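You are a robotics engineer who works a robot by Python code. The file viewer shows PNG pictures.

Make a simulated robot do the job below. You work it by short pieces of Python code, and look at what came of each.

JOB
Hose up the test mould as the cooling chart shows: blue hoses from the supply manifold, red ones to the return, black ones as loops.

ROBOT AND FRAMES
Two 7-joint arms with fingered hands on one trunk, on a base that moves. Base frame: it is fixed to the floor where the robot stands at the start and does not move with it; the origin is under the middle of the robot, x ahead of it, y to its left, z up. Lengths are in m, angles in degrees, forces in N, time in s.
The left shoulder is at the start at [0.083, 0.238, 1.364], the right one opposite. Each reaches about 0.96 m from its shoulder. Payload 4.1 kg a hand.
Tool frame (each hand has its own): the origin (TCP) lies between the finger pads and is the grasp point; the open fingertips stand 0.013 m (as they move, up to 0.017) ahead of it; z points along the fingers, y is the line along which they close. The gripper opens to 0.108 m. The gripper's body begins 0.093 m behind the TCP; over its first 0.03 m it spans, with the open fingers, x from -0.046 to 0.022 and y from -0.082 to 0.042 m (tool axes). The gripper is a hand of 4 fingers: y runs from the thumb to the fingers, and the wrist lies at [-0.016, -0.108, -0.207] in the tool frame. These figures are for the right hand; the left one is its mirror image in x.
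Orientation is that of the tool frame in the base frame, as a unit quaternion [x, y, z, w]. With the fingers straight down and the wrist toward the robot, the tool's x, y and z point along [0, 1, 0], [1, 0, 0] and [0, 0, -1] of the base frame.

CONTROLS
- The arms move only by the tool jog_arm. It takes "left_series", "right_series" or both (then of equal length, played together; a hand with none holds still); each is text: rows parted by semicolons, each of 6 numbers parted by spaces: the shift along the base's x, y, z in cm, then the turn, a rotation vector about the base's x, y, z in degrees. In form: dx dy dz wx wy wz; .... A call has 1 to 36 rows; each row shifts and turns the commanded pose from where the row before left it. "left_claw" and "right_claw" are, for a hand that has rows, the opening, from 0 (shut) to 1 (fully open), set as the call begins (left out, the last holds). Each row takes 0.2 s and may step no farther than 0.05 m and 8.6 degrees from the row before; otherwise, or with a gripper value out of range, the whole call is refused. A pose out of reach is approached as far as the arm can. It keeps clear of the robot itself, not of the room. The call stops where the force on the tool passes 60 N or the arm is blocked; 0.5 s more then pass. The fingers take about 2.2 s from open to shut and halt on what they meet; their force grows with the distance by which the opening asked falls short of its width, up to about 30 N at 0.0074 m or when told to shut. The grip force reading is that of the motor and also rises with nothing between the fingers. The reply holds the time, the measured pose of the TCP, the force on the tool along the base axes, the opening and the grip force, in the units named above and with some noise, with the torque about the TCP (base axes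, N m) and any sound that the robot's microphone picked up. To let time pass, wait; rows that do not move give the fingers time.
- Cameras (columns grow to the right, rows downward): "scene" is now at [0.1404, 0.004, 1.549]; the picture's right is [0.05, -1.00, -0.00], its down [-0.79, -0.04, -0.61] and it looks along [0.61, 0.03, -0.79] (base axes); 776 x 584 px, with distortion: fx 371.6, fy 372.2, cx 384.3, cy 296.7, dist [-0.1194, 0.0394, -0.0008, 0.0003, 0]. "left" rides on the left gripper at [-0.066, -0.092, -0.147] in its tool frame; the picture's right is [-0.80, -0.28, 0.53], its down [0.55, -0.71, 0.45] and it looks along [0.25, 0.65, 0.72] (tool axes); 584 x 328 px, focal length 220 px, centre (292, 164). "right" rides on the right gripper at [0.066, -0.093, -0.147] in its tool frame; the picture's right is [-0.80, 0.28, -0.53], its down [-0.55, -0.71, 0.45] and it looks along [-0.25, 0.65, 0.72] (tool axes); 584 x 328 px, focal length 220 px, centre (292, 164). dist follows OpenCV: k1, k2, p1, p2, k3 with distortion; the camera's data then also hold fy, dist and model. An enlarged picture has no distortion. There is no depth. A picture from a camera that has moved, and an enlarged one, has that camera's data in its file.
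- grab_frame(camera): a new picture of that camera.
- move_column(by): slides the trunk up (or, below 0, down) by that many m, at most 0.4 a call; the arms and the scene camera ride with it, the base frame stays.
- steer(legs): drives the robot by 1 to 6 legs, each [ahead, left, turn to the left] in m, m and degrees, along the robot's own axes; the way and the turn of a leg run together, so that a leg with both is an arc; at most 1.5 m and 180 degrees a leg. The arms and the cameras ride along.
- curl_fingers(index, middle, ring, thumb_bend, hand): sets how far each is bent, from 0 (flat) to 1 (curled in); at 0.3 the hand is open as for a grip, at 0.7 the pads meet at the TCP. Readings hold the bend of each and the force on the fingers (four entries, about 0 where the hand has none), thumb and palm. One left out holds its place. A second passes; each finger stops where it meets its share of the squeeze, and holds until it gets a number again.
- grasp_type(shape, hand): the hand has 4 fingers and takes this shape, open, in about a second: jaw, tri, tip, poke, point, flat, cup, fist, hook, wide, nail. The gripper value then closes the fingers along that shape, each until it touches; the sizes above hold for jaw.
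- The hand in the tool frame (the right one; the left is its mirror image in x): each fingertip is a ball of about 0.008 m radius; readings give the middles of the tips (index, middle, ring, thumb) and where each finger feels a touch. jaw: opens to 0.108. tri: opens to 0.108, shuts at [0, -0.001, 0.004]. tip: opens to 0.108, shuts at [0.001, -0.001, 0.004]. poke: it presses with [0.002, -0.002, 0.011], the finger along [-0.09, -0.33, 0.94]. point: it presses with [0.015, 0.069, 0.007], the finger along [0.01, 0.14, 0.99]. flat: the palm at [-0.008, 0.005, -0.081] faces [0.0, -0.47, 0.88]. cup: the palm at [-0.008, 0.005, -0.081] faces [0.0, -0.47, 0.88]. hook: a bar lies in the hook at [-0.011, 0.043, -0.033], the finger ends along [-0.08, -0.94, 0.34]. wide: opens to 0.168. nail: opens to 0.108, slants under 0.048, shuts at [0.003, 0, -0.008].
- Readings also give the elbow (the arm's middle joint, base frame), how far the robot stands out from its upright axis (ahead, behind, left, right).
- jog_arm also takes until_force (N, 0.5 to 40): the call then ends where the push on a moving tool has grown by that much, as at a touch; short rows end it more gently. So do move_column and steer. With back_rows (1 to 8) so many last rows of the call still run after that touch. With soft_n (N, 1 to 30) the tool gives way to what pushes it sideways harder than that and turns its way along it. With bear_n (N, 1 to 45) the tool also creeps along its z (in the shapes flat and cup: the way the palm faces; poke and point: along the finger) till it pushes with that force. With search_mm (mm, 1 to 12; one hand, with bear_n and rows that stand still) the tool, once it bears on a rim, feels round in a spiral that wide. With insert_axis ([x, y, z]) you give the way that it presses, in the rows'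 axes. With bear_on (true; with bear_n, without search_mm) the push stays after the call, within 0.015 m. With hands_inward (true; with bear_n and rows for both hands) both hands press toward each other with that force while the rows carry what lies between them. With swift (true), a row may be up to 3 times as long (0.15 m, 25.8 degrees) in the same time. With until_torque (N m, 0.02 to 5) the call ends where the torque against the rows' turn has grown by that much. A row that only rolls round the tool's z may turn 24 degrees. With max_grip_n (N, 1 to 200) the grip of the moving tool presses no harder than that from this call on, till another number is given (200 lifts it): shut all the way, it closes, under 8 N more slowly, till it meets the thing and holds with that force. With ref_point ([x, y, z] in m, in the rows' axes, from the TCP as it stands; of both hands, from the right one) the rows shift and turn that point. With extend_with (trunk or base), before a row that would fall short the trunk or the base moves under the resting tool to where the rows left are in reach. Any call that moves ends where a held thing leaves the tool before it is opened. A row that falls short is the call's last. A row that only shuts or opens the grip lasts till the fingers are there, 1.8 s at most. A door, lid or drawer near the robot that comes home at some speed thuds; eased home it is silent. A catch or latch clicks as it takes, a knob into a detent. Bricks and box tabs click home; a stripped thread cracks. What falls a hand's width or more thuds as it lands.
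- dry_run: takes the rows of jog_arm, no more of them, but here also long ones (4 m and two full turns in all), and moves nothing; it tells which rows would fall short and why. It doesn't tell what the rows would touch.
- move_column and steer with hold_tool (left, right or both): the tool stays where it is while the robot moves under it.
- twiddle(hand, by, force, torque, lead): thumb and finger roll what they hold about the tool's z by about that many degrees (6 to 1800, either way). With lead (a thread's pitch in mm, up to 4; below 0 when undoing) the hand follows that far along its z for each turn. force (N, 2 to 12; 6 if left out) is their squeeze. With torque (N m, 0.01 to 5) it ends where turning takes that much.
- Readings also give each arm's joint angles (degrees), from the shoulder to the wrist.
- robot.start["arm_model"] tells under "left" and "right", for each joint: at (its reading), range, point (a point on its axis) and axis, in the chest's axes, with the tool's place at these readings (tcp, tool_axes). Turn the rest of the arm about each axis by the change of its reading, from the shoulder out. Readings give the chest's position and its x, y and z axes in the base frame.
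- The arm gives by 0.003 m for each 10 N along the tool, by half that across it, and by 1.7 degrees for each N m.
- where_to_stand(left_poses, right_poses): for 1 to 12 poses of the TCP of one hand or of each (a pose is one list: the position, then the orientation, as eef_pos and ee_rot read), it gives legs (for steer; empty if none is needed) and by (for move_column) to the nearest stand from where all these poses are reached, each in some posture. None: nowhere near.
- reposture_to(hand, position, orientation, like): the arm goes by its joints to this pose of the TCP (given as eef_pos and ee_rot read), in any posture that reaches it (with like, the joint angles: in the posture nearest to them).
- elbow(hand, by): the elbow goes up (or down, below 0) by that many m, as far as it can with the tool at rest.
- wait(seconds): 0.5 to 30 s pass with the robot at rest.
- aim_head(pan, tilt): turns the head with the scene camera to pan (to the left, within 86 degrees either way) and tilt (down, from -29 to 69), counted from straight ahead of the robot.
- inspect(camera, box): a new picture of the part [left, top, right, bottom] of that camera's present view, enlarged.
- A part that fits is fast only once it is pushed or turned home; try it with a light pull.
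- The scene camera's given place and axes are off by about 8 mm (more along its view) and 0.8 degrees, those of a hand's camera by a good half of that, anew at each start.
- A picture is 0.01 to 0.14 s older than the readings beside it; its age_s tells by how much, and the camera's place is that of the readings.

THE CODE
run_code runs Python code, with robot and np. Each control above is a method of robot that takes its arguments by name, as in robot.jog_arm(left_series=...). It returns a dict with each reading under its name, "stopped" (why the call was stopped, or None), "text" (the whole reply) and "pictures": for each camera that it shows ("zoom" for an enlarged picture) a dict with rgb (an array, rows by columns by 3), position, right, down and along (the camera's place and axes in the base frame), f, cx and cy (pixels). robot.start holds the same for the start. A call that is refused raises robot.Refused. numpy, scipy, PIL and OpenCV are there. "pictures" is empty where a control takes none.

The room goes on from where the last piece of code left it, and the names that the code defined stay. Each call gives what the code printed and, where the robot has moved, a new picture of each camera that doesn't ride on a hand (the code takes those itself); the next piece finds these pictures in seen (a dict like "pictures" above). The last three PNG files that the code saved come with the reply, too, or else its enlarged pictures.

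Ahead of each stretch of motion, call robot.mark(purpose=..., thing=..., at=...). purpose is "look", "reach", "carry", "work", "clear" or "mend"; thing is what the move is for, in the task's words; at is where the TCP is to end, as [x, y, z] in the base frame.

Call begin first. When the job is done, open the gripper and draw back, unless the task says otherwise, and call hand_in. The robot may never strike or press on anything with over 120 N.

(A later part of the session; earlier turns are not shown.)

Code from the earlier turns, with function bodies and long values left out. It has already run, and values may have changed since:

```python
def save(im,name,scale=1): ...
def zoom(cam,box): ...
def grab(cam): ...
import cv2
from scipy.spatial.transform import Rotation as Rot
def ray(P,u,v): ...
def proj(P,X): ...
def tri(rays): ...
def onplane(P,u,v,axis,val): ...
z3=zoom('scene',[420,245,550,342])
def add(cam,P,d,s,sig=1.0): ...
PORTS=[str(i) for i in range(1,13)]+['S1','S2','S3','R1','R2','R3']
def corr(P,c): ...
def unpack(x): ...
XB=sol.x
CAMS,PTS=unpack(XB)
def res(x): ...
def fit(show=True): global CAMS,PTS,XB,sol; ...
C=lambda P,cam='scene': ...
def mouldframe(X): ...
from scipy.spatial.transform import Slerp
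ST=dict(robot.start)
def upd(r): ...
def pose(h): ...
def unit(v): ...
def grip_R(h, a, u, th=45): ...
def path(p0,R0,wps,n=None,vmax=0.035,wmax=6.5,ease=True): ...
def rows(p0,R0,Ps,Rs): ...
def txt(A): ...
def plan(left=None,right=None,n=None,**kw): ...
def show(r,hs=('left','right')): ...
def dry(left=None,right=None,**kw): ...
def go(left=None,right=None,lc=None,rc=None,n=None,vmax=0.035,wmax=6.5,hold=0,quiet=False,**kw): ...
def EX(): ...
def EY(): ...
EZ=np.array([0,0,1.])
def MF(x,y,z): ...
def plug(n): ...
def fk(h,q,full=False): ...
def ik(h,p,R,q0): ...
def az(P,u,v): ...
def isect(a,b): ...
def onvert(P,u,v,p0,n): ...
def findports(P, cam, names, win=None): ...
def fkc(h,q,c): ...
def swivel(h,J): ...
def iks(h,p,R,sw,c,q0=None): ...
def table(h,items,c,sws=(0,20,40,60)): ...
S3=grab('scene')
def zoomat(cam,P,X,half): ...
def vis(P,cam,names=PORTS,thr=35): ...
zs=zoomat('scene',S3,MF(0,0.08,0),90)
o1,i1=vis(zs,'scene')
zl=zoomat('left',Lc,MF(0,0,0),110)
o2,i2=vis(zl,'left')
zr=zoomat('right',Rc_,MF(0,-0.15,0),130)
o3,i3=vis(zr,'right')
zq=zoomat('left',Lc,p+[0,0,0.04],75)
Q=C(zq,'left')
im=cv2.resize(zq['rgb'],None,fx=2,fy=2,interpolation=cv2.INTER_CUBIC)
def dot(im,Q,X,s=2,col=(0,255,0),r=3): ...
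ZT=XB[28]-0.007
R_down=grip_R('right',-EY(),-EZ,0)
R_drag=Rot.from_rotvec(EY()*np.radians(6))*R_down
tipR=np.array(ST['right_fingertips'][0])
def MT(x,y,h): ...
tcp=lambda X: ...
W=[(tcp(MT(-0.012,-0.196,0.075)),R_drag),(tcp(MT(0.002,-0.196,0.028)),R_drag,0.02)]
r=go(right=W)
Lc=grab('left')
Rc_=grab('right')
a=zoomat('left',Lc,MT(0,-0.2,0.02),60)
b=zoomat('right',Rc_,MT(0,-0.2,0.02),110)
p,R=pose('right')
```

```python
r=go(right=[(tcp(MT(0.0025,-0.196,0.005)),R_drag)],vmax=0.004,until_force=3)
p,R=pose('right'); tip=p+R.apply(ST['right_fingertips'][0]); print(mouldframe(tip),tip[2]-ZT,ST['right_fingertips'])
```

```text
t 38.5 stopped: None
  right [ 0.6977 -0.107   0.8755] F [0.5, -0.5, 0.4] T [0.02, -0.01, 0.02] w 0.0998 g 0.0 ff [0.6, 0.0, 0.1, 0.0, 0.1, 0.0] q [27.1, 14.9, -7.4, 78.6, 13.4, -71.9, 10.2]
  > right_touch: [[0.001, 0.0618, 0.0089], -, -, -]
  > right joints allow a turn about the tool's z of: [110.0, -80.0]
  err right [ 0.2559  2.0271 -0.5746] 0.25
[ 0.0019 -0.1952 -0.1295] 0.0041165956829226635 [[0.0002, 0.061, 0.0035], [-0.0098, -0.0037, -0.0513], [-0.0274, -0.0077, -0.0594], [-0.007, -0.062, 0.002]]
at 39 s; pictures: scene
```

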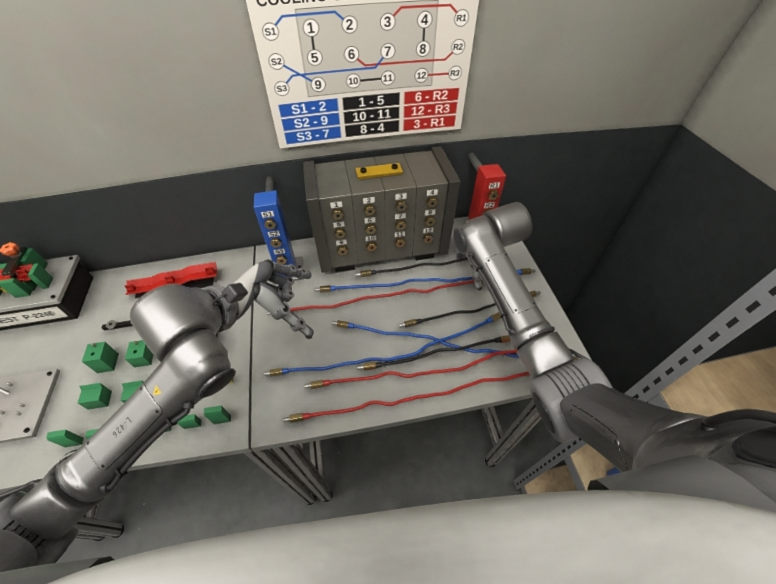

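```python
ZT=0.8602
p,R=pose('right')
tgt=p-EX()*0.047+[0,0,0.0005]
robot.mark(purpose='work',thing='draw the black hose clear of the manifold',at=list(tgt))
r=go(right=[(tgt,R)],vmax=0.01); print(r['right_fingertips'])
Lc=grab('left');Rc_=grab('right')
a=zoomat('left',Lc,MT(-0.02,-0.2,0.02),60); b=zoomat('right',Rc_,MT(-0.02,-0.22,0.01),110)
save(np.vstack([a['rgb'],b['rgb']]),'a.png',1.5)
```

```text
t 40.2 stopped: None
  right [ 0.6514 -0.1106  0.8775] F [0.8, -0.2, 3.4] T [0.0, -0.15, -0.02] w 0.0999 g 0.0 ff [2.9, 0.1, 0.0, 0.1, 0.0, 0.0] q [20.2, 14.9, -6.9, 89.4, 12.3, -75.7, 10.4]
  > right_touch: [[0.0023, 0.0576, 0.0123], -, -, -]
  > right joints allow a turn about the tool's z of: [130.0, -110.0]
  err right [ 0.6518 -1.4715  1.5   ] 0.32
[[0.0001, 0.0523, 0.0047], [-0.0098, -0.0037, -0.0513], [-0.0274, -0.0077, -0.0594], [-0.007, -0.062, 0.002]]
at 40 s; pictures: scene, a.png
```

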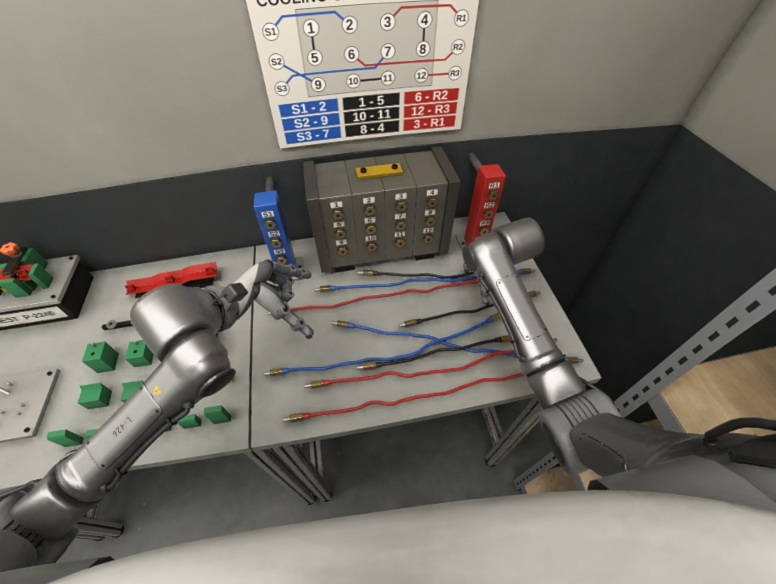

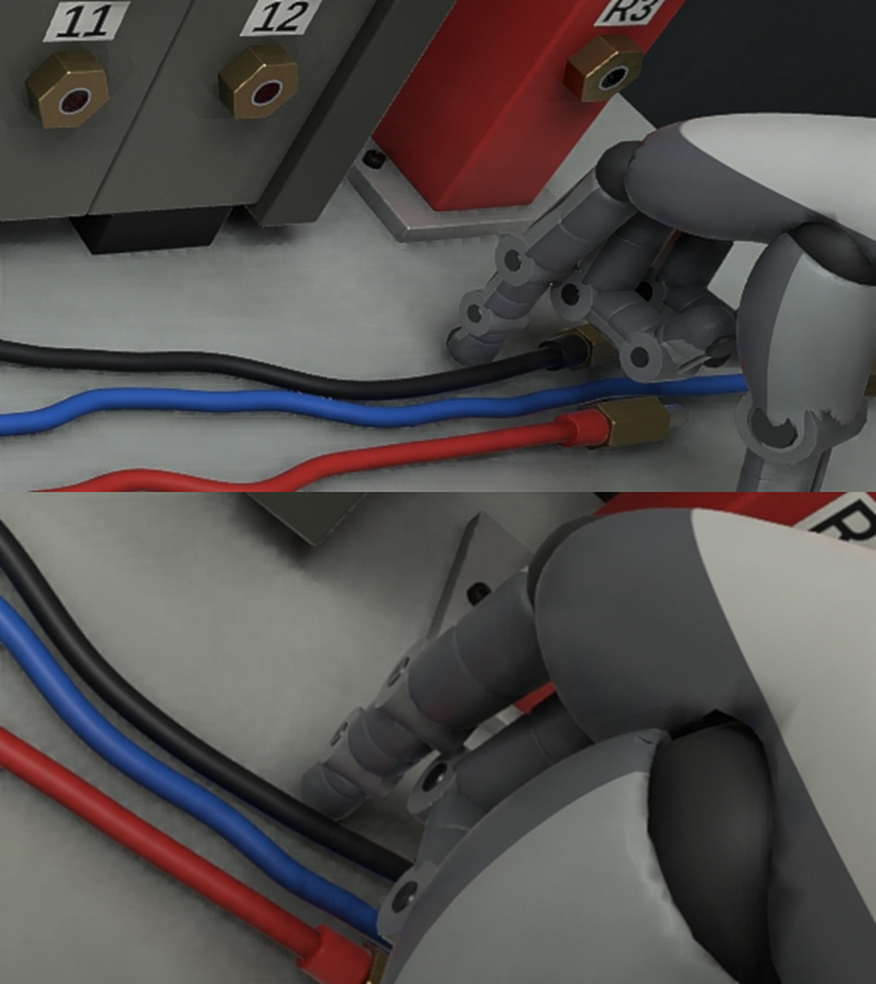

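```python
f=onplane(C(a,'left'),545/1.5,352/1.5,2,XB[28]); g=onplane(C(a,'left'),592/1.5,346/1.5,2,XB[28]); print(mouldframe(f),mouldframe(g))
TH=40
ax=Rot.from_rotvec(EZ*np.radians(14)).apply(-EY())
ctr=f+ax*0.025
Rg=grip_R('right',ax,-EZ,TH)
p,R=pose('right')
robot.mark(purpose='reach',thing='right plug of the black hose',at=list(ctr))
r=go(right=[(p+[0,0,0.02],R,0.02),(ctr+[-0.008,0.005,0.045],Rg)],rc=0.28,hold=2); print(r['right_fingertips'],r['right_elbow'])
Lc=grab('left');Rc_=grab('right');S3=grab('scene')
a=zoomat('left',Lc,ctr+[0,0,0.02],50); b=zoomat('right',Rc_,ctr+[0,0,0.01],90); c=zoomat('scene',S3,ctr,65)
save(np.vstack([a['rgb'],b['rgb']]),'a.png',1.5); save(c['rgb'],'b.png')
```

```text
[-0.0602 -0.224  -0.1266] [-0.0599 -0.2458 -0.1266]
t 42.7 stopped: None
  right [ 0.6943 -0.1559  0.9102] F [0.2, 0.3, -0.8] T [-0.02, 0.02, 0.0] w 0.0288 g 0.1 ff [0.0, 0.0, 0.1, 0.0, 0.1, 0.1] q [21.2, 21.1, -23.8, 85.0, -14.5, -63.9, 4.3]
  > left_mean force: [0.22, -0.02, -0.35]
  > right_mean force: [-0.02, -0.07, 0.09]
  > right joints allow a turn about the tool's z of: [130.0, -130.0]
  err right [-2.0457 -1.0613 -3.3213] 0.52
[[0.0016, 0.0216, 0.0039], [-0.0094, -0.0033, -0.0508], [-0.0274, -0.0077, -0.0594], [-0.0015, -0.0228, 0.0025]] [0.2363, -0.1613, 1.0351]
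at 43 s; pictures: scene, a.png, b.png
```

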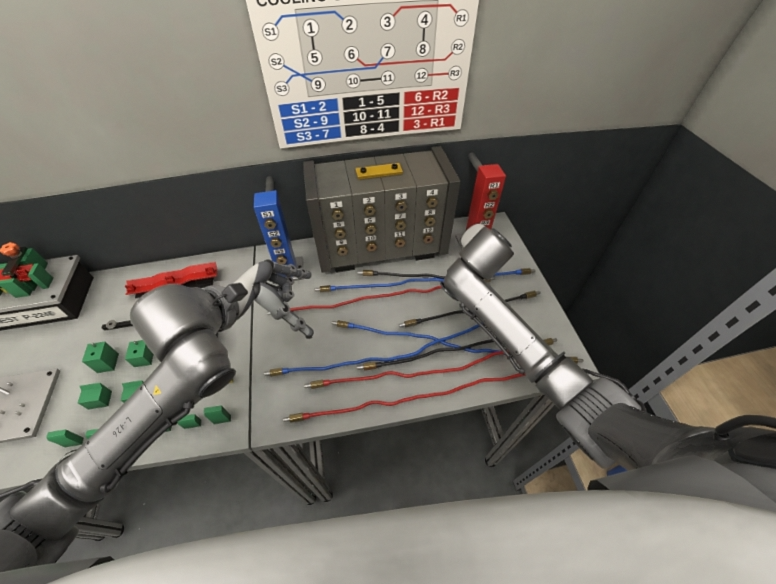

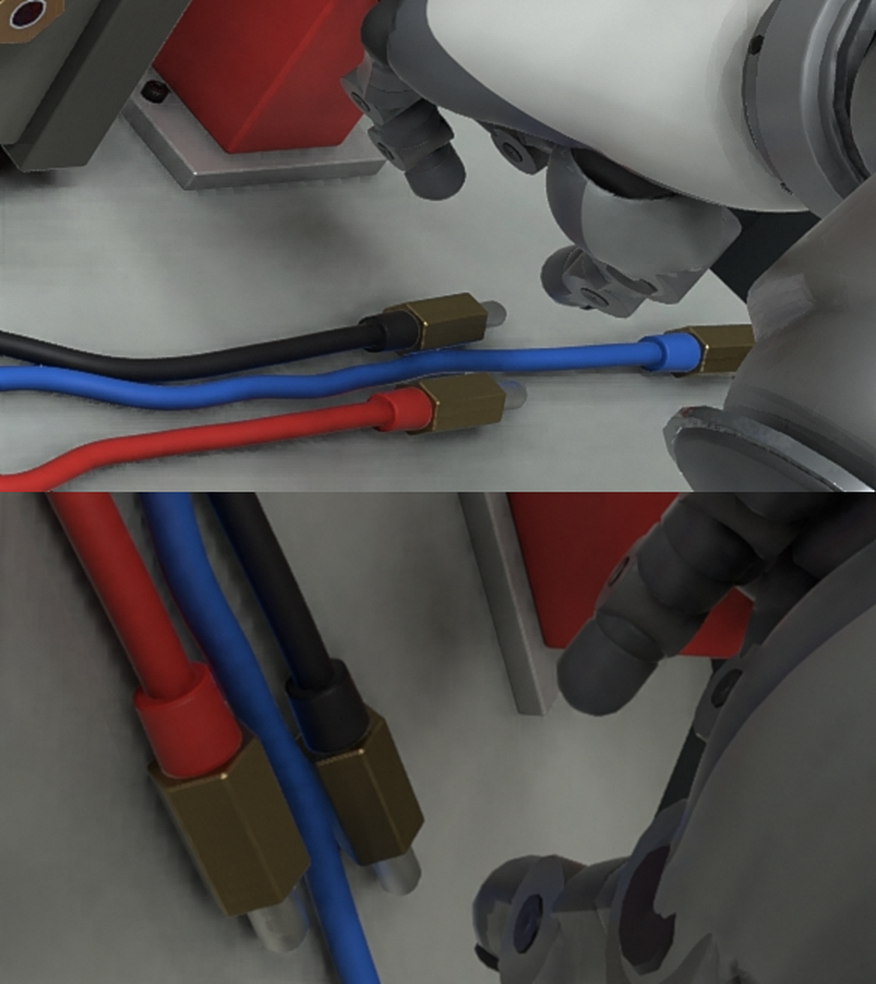

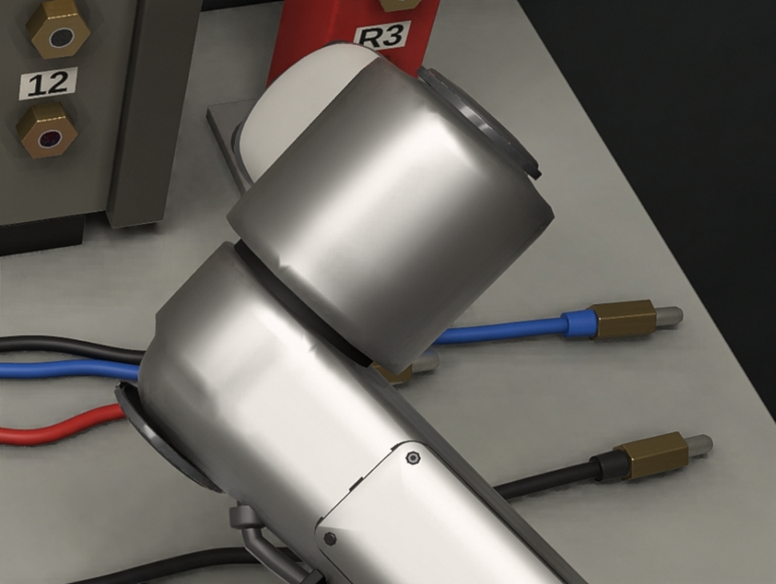

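```python
ZA=XB[28]
def plugmodel(tip,a,roll=0,up=EZ,AF=0.016):
    a=unit(a);v=unit(up-a*(up@a));w=np.cross(a,v);L=[]
    def circ(s,r,n=24,ph=0): return [tip-a*s+r*(np.cos(t+ph)*w+np.sin(t+ph)*v) for t in np.linspace(0,2*np.pi,n+1)]
    h1=circ(0.0135,AF/np.sqrt(3),6,roll);h2=circ(0.0395,AF/np.sqrt(3),6,roll)
    L+=[h1,h2]+[[p,q] for p,q in zip(h1,h2)]+[circ(0.0,0.0025),circ(0.0025,0.004),circ(0.0135,0.004),circ(0.052,0.006)]
    return L
def overlay(P,cam,Ls,s=2,col=(0,255,0),im=None):
    Q=C(P,cam)
    if im is None: im=cv2.resize(P['rgb'],None,fx=s,fy=s,interpolation=cv2.INTER_CUBIC)
    for l in Ls:
        uv=np.array([(proj(Q,X)+0.5)*s-0.5 for X in l]); cv2.polylines(im,[np.round(uv*8).astype(np.int32)],False,col,1,cv2.LINE_AA,3)
    return im
def bright(im,g=0.7): return (255*(im/255.)**g).astype(np.uint8)
t1,e1=tri([ray(C(a,'left'),503/1.5,313/1.5),ray(C(b,'right'),403/1.5,(884-492)/1.5)]); f1,e2=tri([ray(C(a,'left'),373/1.5,336/1.5),ray(C(b,'right'),312/1.5,(685-492)/1.5)])
print(t1,e1,f1,e2,mouldframe(t1),mouldframe(f1))
t1=onplane(C(a,'left'),503/1.5,313/1.5,2,ZA);f1=onplane(C(a,'left'),373/1.5,336/1.5,2,ZA);print(mouldframe(t1),mouldframe(f1))
print(mouldframe(onplane(C(b,'right'),403/1.5,(884-492)/1.5,2,ZA)),mouldframe(onplane(C(b,'right'),312/1.5,(685-492)/1.5,2,ZA)))
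for uv in [(380,368),(450,360),(530,360)]: print('B1',mouldframe(onplane(C(a,'left'),uv[0]/1.5,uv[1]/1.5,2,ZT+0.004)))
Ls=plugmodel(t1,t1-f1)+plugmodel(*plug('RaR'))
save(bright(np.vstack([overlay(a,'left',Ls),overlay(b,'right',Ls)])),'a.png')
```

```text
[ 0.6937 -0.1868  0.8701] [0.0009255736835402318, 0.0009255736835401371] [ 0.6927 -0.1407  0.8652] [0.0004876412209018064, 0.00048764122090162455] [-0.066  -0.2747 -0.125 ] [-0.0649 -0.2286 -0.1299]
[-0.064  -0.2787 -0.1266] [-0.0667 -0.2249 -0.1266]
[-0.0654 -0.2753 -0.1266] [-0.0689 -0.2253 -0.1266]
B1 [-0.0752 -0.2237 -0.1309]
B1 [-0.0755 -0.2506 -0.1309]
B1 [-0.0791 -0.2793 -0.1309]
at 43 s; pictures: a.png
```

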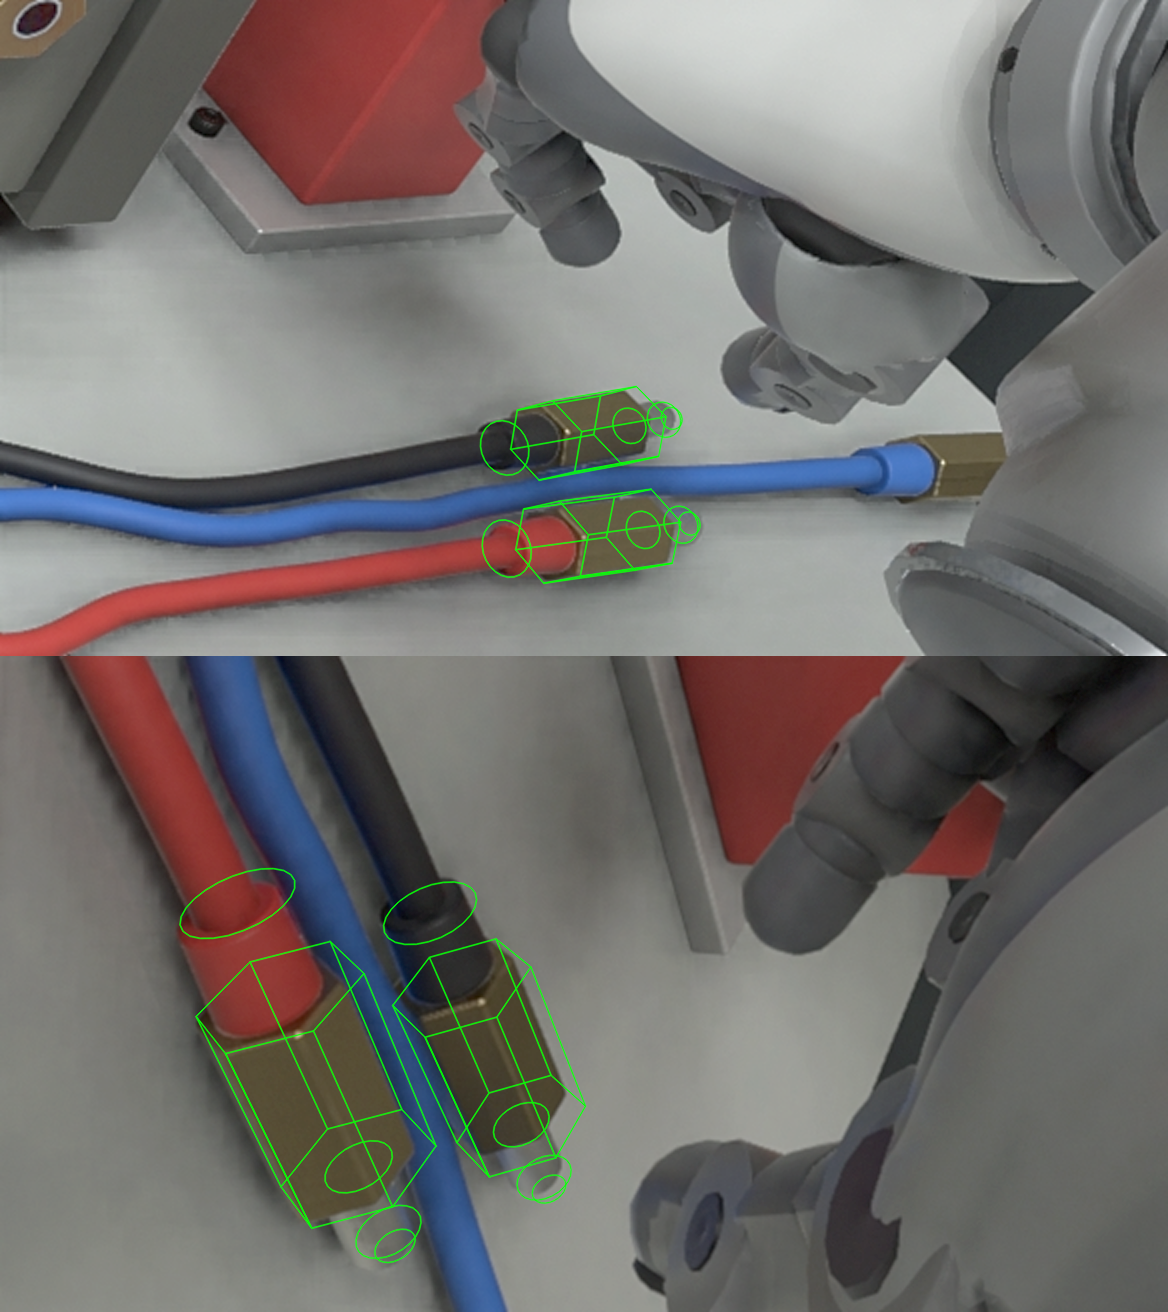

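```python
PC={'right':np.array([0.0008,-0.0005,0.0035]),'left':np.array([-0.0008,-0.0005,0.0035])}
PN={'right':unit([0.055,1,0.035]),'left':unit([-0.055,1,0.035])}
def grip(h,a,u=-EZ,th=40):
    return grip_R(h,a,u,th)*Rot.align_vectors([[0,1,0]],[PN[h]])[0]
def tips(h):
    p,R=pose(h); T=np.array(ST[h+'_fingertips']); return p+R.apply(T[0]),p+R.apply(T[3])
def mt(X): m=mouldframe(X); m[2]=X[2]-ZT; return m
ax=Rot.from_rotvec(EZ*np.radians(8)).apply(-EY()); Rg=grip('right',ax)
thb=np.array([-0.001,-0.0205,0.0026])
T=lambda x,h:MT(x,-0.252,h)-Rg.apply(thb)
r=go(right=[(T(-0.078,0.0185),Rg)],rc=0.24,vmax=0.012); print([mt(t) for t in tips('right')])
Lc=grab('left');Rc_=grab('right')
a=zoomat('left',Lc,MT(-0.06,-0.25,0.02),50); b=zoomat('right',Rc_,MT(-0.06,-0.25,0.01),90)
save(bright(np.vstack([a['rgb'],b['rgb']])),'a.png',1.5)
```

```text
t 44.0 stopped: None
  right [ 0.7014 -0.1586  0.8832] F [0.1, 0.4, -0.4] T [0.03, -0.04, 0.05] w 0.0284 g 0.0 ff [0.0, 0.0, 0.1, 0.1, 0.1, 0.1] q [21.4, 17.3, -22.9, 76.6, -24.7, -59.9, 15.0]
  > right joints allow a turn about the tool's z of: [100.0, -120.0]
  err right [1.0194 0.2871 1.8805] 0.32
[array([-0.0351, -0.2465,  0.0215]), array([-0.0767, -0.252 ,  0.0205])]
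at 44 s; pictures: scene, a.png
```

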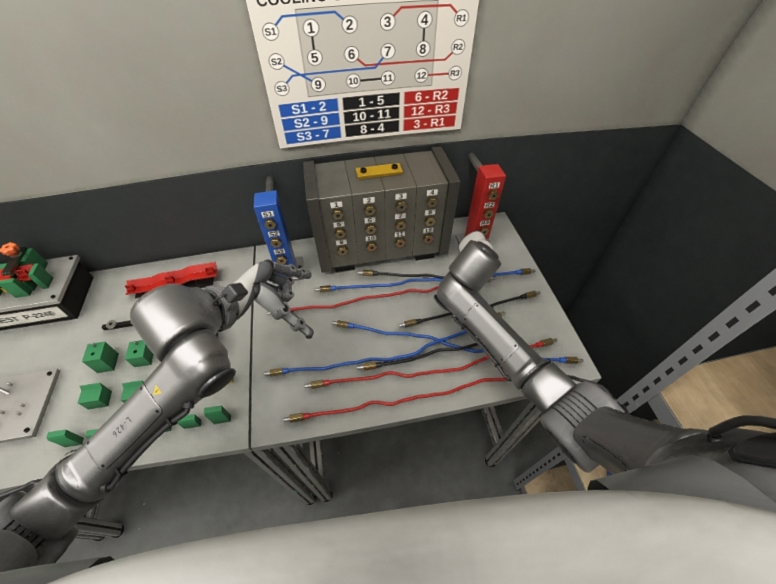

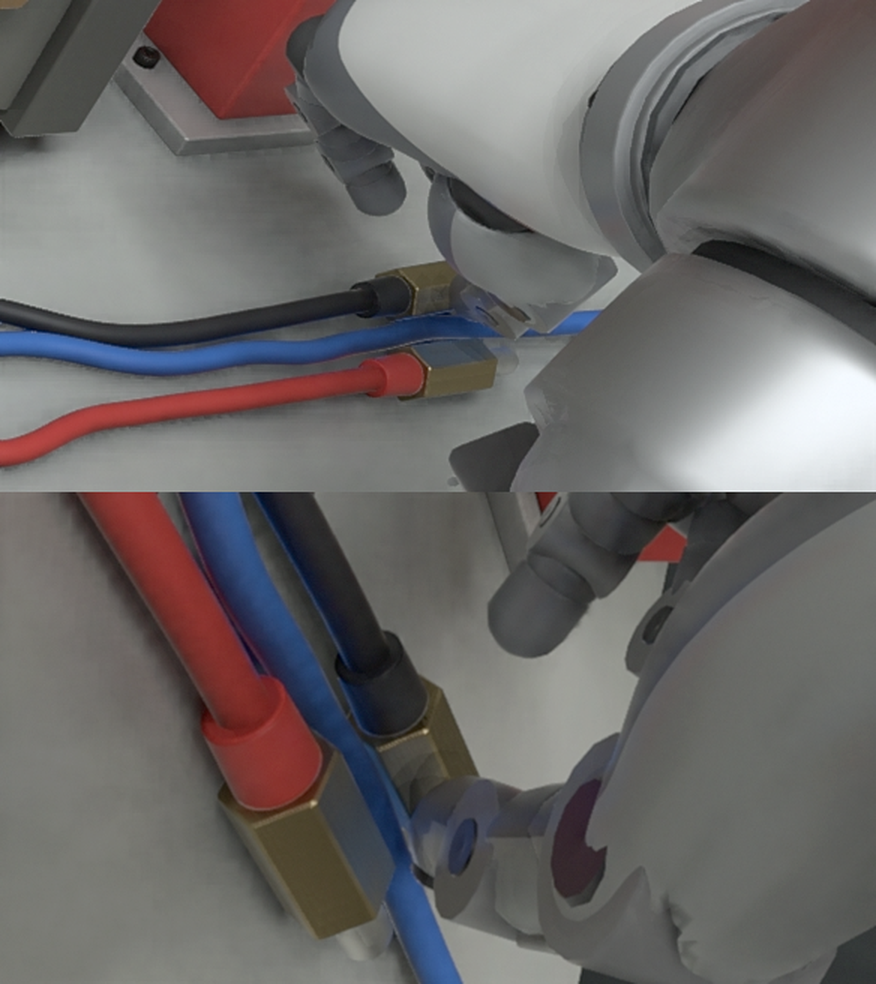

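```python
r=go(right=[(T(-0.0775,0.015),Rg),(T(-0.071,0.0135),Rg),(T(-0.0635,0.0085),Rg),(T(-0.063,0.007),Rg)],vmax=0.004); print([mt(t) for t in tips('right')],r['right_fingertips'])
Lc=grab('left');Rc_=grab('right')
a=zoomat('left',Lc,MT(-0.05,-0.25,0.02),50); b=zoomat('right',Rc_,MT(-0.05,-0.25,0.01),70)
save(bright(np.vstack([a['rgb'],b['rgb']])),'a.png',1.5)
```

```text
t 46.0 stopped: None
  right [ 0.7135 -0.1561  0.8773] F [-7.3, 0.8, 12.9] T [-0.12, 0.37, -0.09] w 0.0285 g 0.0 ff [0.0, 0.1, 0.1, 0.0, 0.4, 0.0] q [23.9, 16.5, -23.0, 71.5, -24.7, -57.9, 16.0]
  > right_touch: [-, -, -, [0.0004, -0.0205, 0.0085]]
  > right joints allow a turn about the tool's z of: [90.0, -110.0]
  err right [-1.8652  2.1078  7.4805] 0.52
[array([-0.0229, -0.2446,  0.0154]), array([-0.0711, -0.2523,  0.0139])] [[0.0001, 0.0217, 0.0036], [-0.0094, -0.0033, -0.0508], [-0.0275, -0.0086, -0.059], [-0.002, -0.0271, 0.004]]
at 46 s; pictures: scene, a.png
```

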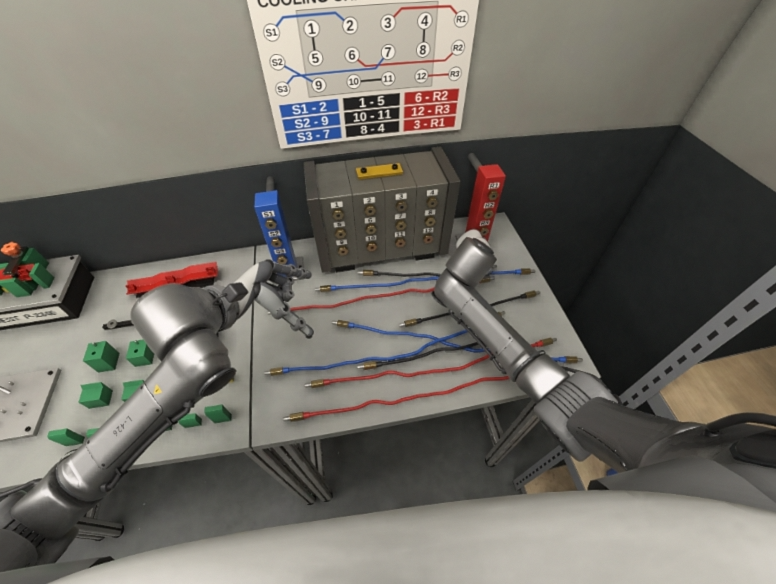

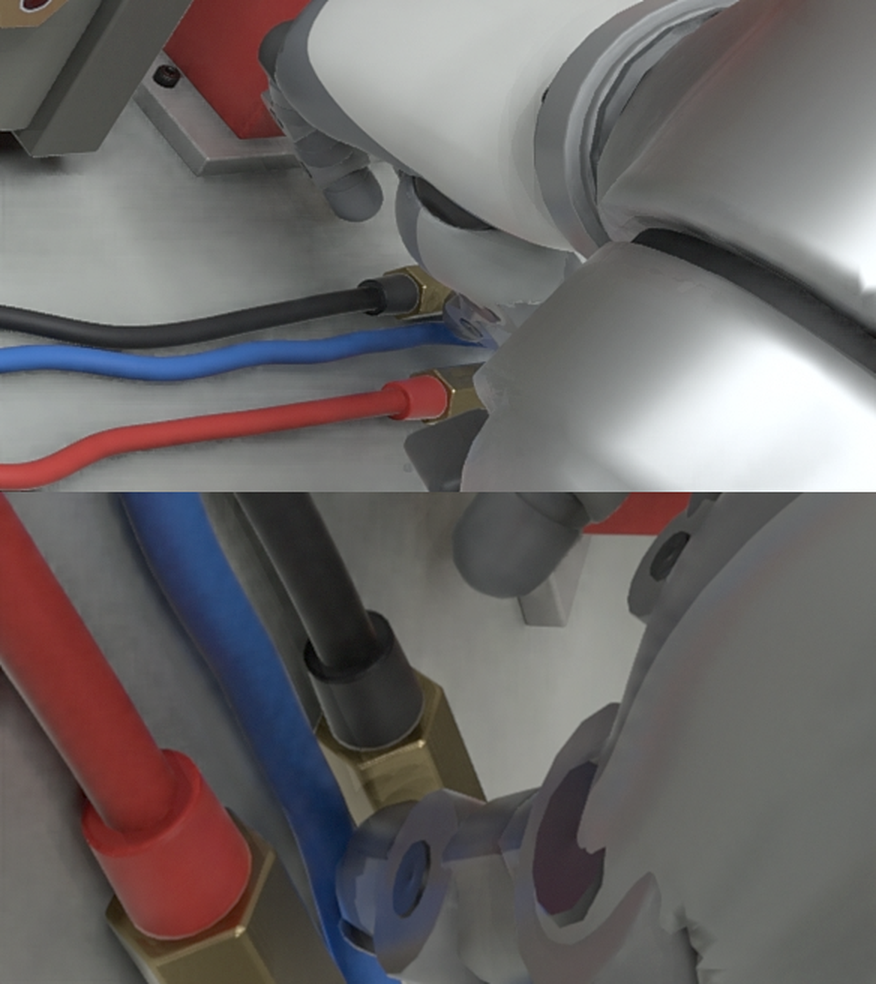

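```python
def rel(h,steps,claw=None,quiet=False,**kw):
    # steps: shifts in the mould's axes, in mm
    A=np.array([np.r_[(EX()*s[0]+EY()*s[1]+EZ*s[2])/10,0,0,0] for s in steps])
    a={h+'_series':txt(A)}
    if claw is not None: a[h+'_claw']=claw
    r=upd(robot.jog_arm(**a,**kw))
    if not quiet: show(r,[h])
    return r
robot.mark(purpose='mend',thing='free the black plug from the blue hose',at=list(T(-0.076,0.017)))
r=rel('right',[(-4,0,3),(-5,0,2),(-5,0,0.5),(-2,0,0.5),(0,0,3),(0,0,1.5)]); print([mt(t) for t in tips('right')],r['right_fingertips'])
Lc=grab('left');Rc_=grab('right')
a=zoomat('left',Lc,MT(-0.05,-0.25,0.02),50); b=zoomat('right',Rc_,MT(-0.06,-0.25,0.01),70)
save(bright(np.vstack([a['rgb'],b['rgb']])),'a.png',1.5)
```

```text
t 47.5 stopped: None
  right [ 0.7001 -0.1577  0.8795] F [0.2, -0.3, -0.4] T [0.04, 0.01, -0.02] w 0.0282 g 0.1 ff [0.0, 0.1, 0.0, 0.0, 0.2, 0.0] q [21.0, 17.1, -22.7, 76.7, -24.8, -59.5, 15.1]
  > right joints allow a turn about the tool's z of: [100.0, -120.0]
[array([-0.0363, -0.2455,  0.0178]), array([-0.0785, -0.2515,  0.0164])] [[0.0001, 0.0217, 0.0036], [-0.0094, -0.0033, -0.0508], [-0.0275, -0.0086, -0.059], [-0.0013, -0.0209, 0.0032]]
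at 48 s; pictures: scene, a.png
```

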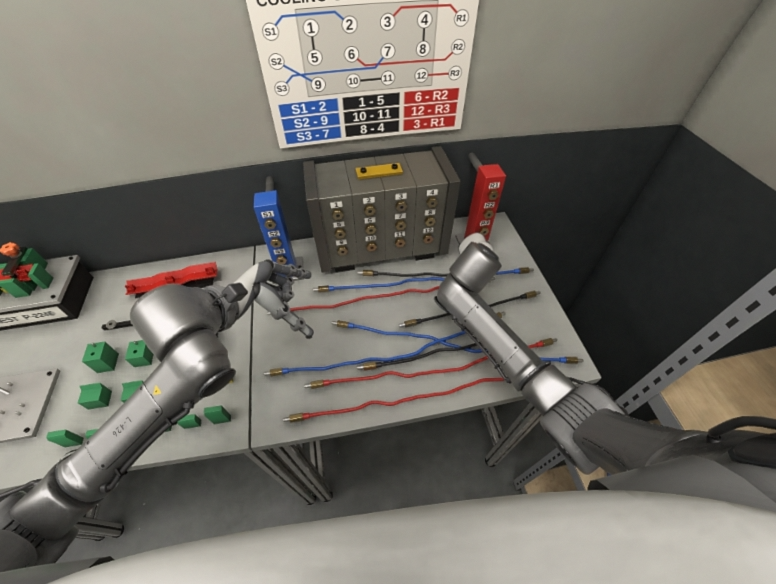

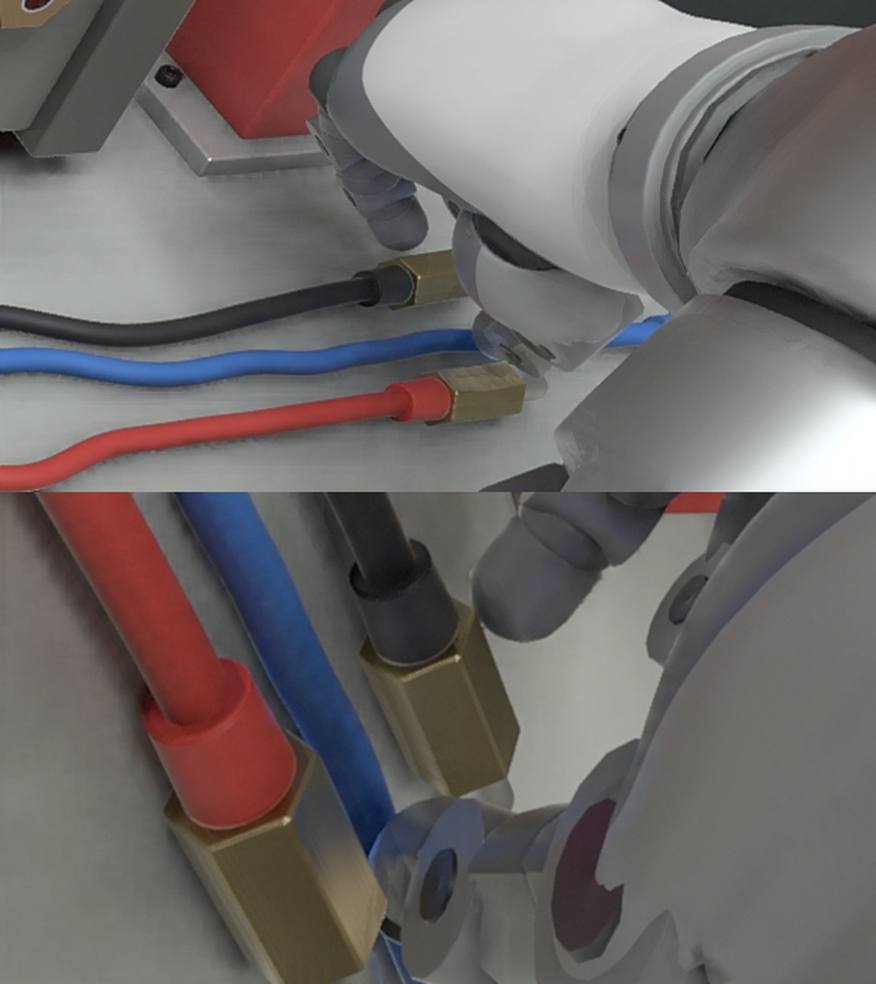

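```python
def plugmodel(tip,a,roll=0,up=EZ,AF=0.014):
    a=unit(a);v=unit(up-a*(up@a));w=np.cross(a,v);L=[]
    def circ(s,r,n=24,ph=0): return [tip-a*s+r*(np.cos(t+ph)*w+np.sin(t+ph)*v) for t in np.linspace(0,2*np.pi,n+1)]
    h1=circ(0.014,AF/np.sqrt(3),6,roll);h2=circ(0.040,AF/np.sqrt(3),6,roll)
    L+=[h1,h2]+[[p,q] for p,q in zip(h1,h2)]+[circ(0.0,0.0025),circ(0.0025,0.004),circ(0.014,0.004),circ(0.052,0.0055)]
    return L
ZA=ZT+0.007
for uv in [(368,287),(412,281)]: print('K',mt(onplane(C(a,'left'),uv[0]/1.5,uv[1]/1.5,2,ZA)))
for uv in [(390,572),(415,660),(468,768)]: print('K',mt(onplane(C(b,'right'),uv[0]/1.5,(uv[1]-492)/1.5,2,ZA)))
for uv in [(400,346),(460,338),(640,331)]: print('B1',mt(onplane(C(a,'left'),uv[0]/1.5,uv[1]/1.5,2,ZT+0.0035)))
for uv in [(300,690),(358,800)]: print('B1',mt(onplane(C(b,'right'),uv[0]/1.5,(uv[1]-492)/1.5,2,ZT+0.0035)))
```

```text
K [-0.0493 -0.2317  0.007 ]
K [-0.0489 -0.2492  0.007 ]
K [-0.0518 -0.2275  0.007 ]
K [-0.0538 -0.2415  0.007 ]
K [-0.051  -0.2666  0.007 ]
B1 [-0.0692 -0.23    0.0035]
B1 [-0.069  -0.2533  0.0035]
B1 [-0.0746 -0.3209  0.0035]
B1 [-0.073  -0.2259  0.0035]
B1 [-0.0718 -0.2473  0.0035]
at 48 s; pictures: none, as the robot has not moved
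```

```python
robot.mark(purpose='reach',thing='right plug of the black hose',at=list(T(-0.058,0.007)))
r=rel('right',[(6,0,0.3),(6,0,0),(4,0,-0.5),(3,0,-1.5),(1.5,0,-2),(0.5,0,-2),(0,0,-2),(0,0,-1.5)],until_force=4); print([mt(t) for t in tips('right')],r['right_fingertips'])
Lc=grab('left');Rc_=grab('right')
a=zoomat('left',Lc,MT(-0.04,-0.25,0.02),50); b=zoomat('right',Rc_,MT(-0.045,-0.25,0.01),70)
save(bright(np.vstack([a['rgb'],b['rgb']])),'a.png',1.5)
```

```text
t 50.0 stopped: stopped in row 8 (right hand): the force on the tool changed by as much as was asked; the commanded pose now lies on the row's line, as far along as the tool got
  right [ 0.7208 -0.1567  0.873 ] F [0.7, 0.0, 0.1] T [0.01, 0.03, 0.0] w 0.0301 g 0.0 ff [0.1, 0.0, 0.0, 0.1, 0.1, 0.0] q [24.2, 16.4, -22.7, 70.6, -24.9, -56.8, 16.4]
  > right joints allow a turn about the tool's z of: [80.0, -110.0]
  > stopped in row 8 (right hand): the force on the tool changed by as much as was asked; the commanded pose now lies on the row's line, as far along as the tool got
[array([-0.0156, -0.2455,  0.0113]), array([-0.0591, -0.2512,  0.0102])] [[0.0001, 0.0217, 0.0036], [-0.0094, -0.0033, -0.0508], [-0.0275, -0.0086, -0.059], [-0.0012, -0.0221, 0.0027]]
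at 50 s; pictures: scene, a.png
```

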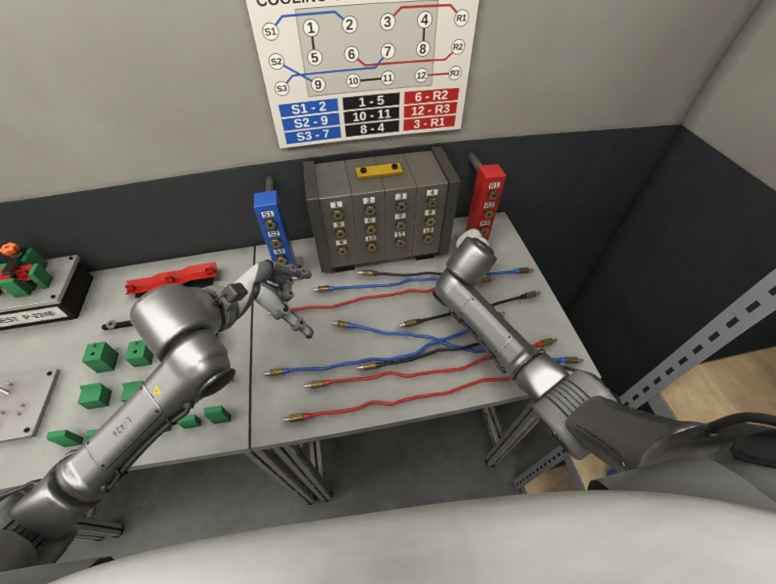

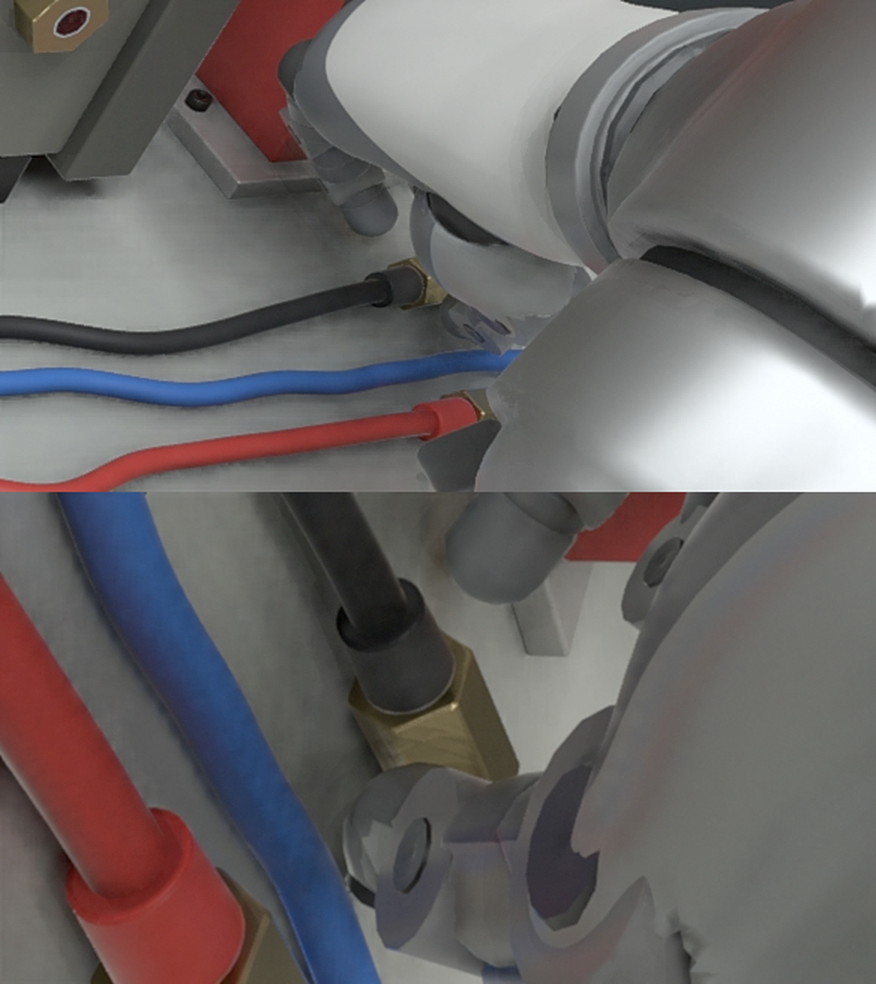

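```python
r=rel('right',[(-1,0,-1.5),(-0.5,0,-1.5),(0,0,0),(0,0,0)]); print([mt(t) for t in tips('right')],r['right_fingertips'])
```

```text
t 51.1 stopped: None
  right [ 0.7196 -0.1556  0.874 ] F [0.4, -1.5, 4.9] T [-0.05, 0.1, 0.02] w 0.0279 g 0.0 ff [0.0, 0.1, 0.0, 0.1, 4.6, 0.0] q [24.1, 16.4, -22.8, 70.5, -25.1, -56.7, 16.4]
  > left_mean force: [-0.04, 0.07, 0.11]
  > right_mean force: [0.45, -0.99, 5.09]
  > right_touch: [-, -, -, [0.0036, -0.0244, 0.0135]]
  > right joints allow a turn about the tool's z of: [80.0, -110.0]
[array([-0.0168, -0.2443,  0.0122]), array([-0.0595, -0.2489,  0.011 ])] [[0.0001, 0.0217, 0.0036], [-0.0094, -0.0033, -0.0508], [-0.0275, -0.0086, -0.059], [-0.0002, -0.0213, 0.0023]]
at 51 s; pictures: scene
```

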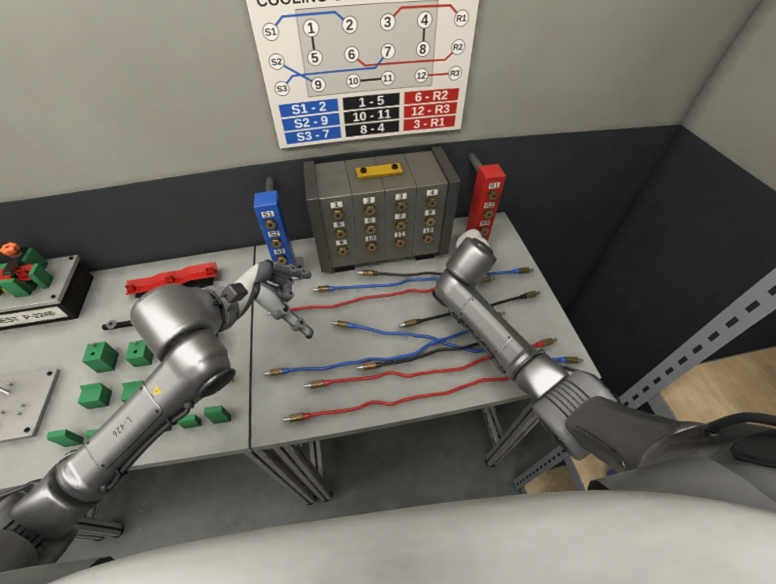

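```python
PN={'right':unit([-0.015,1,-0.02]),'left':unit([0.015,1,-0.02])}
p,R=pose('right'); Rg=grip('right',ax)
thb=np.array(ST['right_fingertips'][3])
tg=MT(-0.0615,-0.2495,0.0122)-Rg.apply(thb)
r=go(right=[(tg,Rg)],n=2,hold=2); print([mt(t) for t in tips('right')],r['right_fingertips'])
r=rel('right',[(0,0,0)]*3,claw=0); print([mt(t) for t in tips('right')],r['right_fingertips'])
Lc=grab('left');Rc_=grab('right')
a=zoomat('left',Lc,MT(-0.04,-0.25,0.02),50); b=zoomat('right',Rc_,MT(-0.045,-0.25,0.01),60)
save(bright(np.vstack([a['rgb'],b['rgb']])),'a.png',1.5)
```

```text
t 52.4 stopped: None
  right [ 0.7166 -0.1557  0.8725] F [-1.6, 0.8, 5.0] T [-0.02, -0.05, -0.01] w 0.0239 g 0.1 ff [4.1, 0.1, 0.0, 0.0, 0.0, 0.0] q [25.3, 16.6, -23.1, 70.5, -21.0, -59.8, 11.7]
  > left_mean force: [0.13, -0.02, 0.01]
  > right_mean force: [0.32, 0.35, 3.65]
  > right_touch: [[0.0027, 0.0188, 0.0138], -, -, -]
  > right joints allow a turn about the tool's z of: [80.0, -100.0]
  err right [-1.1302  0.2001 -1.0013] 0.69
[array([-0.0249, -0.2447,  0.0088]), array([-0.062 , -0.2499,  0.0119])] [[0.0004, 0.0167, 0.004], [-0.0094, -0.0033, -0.0508], [-0.0263, -0.0084, -0.0602], [-0.0014, -0.0208, 0.002]]
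t 54.3 stopped: None
  right [ 0.7186 -0.1569  0.8733] F [0.2, -0.5, 7.1] T [-0.04, -0.05, -0.01] w 0.0073 g 30.1 ff [27.0, 0.0, 0.1, 0.0, 26.5, 0.1] q [25.5, 16.6, -23.0, 70.5, -21.0, -59.8, 11.6]
  > left_mean force: [-0.02, 0.03, 0.0]
  > right_mean force: [1.05, -0.39, 6.17]
  > right_touch: [[0.0024, 0.0074, 0.0055], -, -, [0.0011, -0.0071, 0.0055]]
  > right joints allow a turn about the tool's z of: [80.0, -100.0]
[array([-0.0277, -0.246 ,  0.0092]), array([-0.0509, -0.2486,  0.0102])] [[0.0011, 0.012, 0.004], [-0.009, -0.0028, -0.0612], [-0.027, -0.006, -0.0694], [0.0012, -0.0113, 0.003]]
at 54 s; pictures: scene, a.png
```

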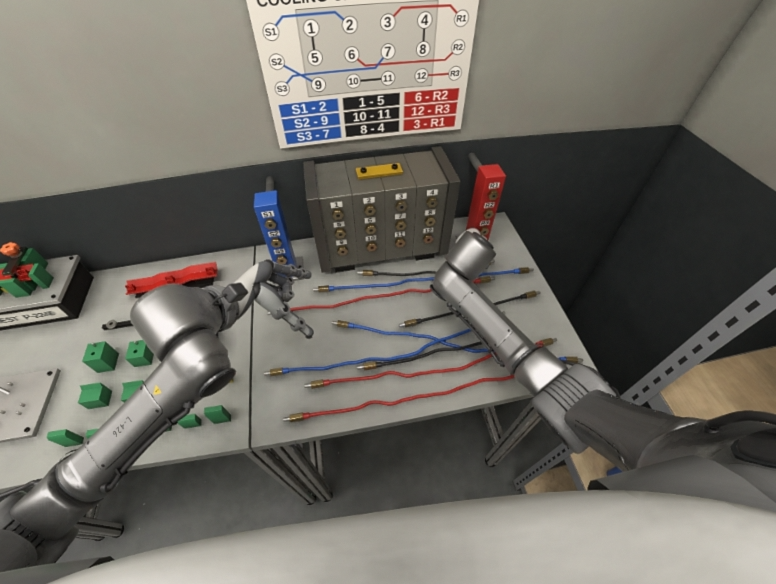

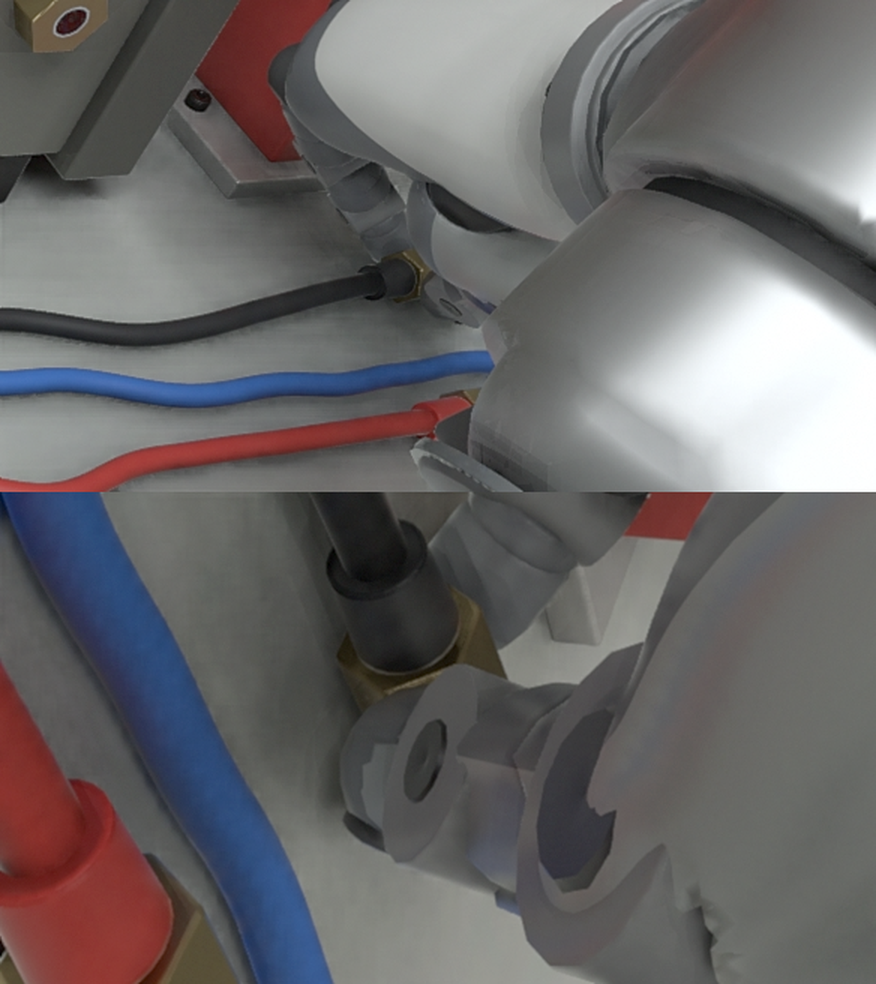

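```python
BOX={'right':[222,150,342,217],'left':[242,150,362,217]}
ref_R=zoom('right',BOX['right']); pose_ref=pose('right')
RI={h:grip(h,EX()) for h in ('left','right')}
p,R=pose('right')
Rmid=Slerp([0,1],Rot.concatenate([R,RI['right']]))
W=[(p+[-0.012,0.004,0.035],R,0.02),((0.675,-0.10,1.0),Rmid(0.15)),((0.655,-0.02,1.10),Rmid(0.55)),((0.655,0.02,1.18),RI['right'])]
robot.mark(purpose='carry',thing='black hose for the loop 10-11',at=[0.655,0.02,1.18])
dry(right=W,vmax=0.025)
r=go(right=W,vmax=0.025,hold=3); print(r['right_elbow'],r['right_fingertips'])
Lc=grab('left');Rc_=grab('right'); b=zoom('right',BOX['right'])
save(np.vstack([Lc['rgb'],Rc_['rgb']]),'a.png',1.5); save(bright(np.vstack([ref_R['rgb'],b['rgb']])),'b.png',1.2)
```

```text
21 rows: every row is in reach
right fingertips at the last pose, as now bent (base frame): [[0.655, 0.031, 1.173], [0.622, 0.017, 1.23], [0.631, 0.014, 1.247], [0.656, 0.007, 1.175]]
t 55.5 stopped: stopped in row 4 (right hand): the held thing left the tool; the commanded pose is now the measured one
  right [ 0.7081 -0.1538  0.8988] F [0.9, -0.3, 0.5] T [-0.02, 0.03, 0.0] w 0.0001 g 27.7 ff [0.0, 0.0, 0.0, 0.1, 0.0, 0.0] q [24.0, 17.2, -22.2, 77.7, -19.4, -64.5, 8.1]
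  > right joints allow a turn about the tool's z of: [100.0, -110.0]
  > stopped in row 4 (right hand): the held thing left the tool; the commanded pose is now the measured one
  err right [  53.1 -173.8 -281.2] 81.63
[0.2526, -0.1325, 1.0355] [[0.0005, 0.0064, 0.0044], [-0.0104, -0.0043, -0.0506], [-0.0271, -0.0069, -0.0603], [0.0006, -0.0057, 0.0044]]
at 55 s; pictures: scene, a.png, b.png
```

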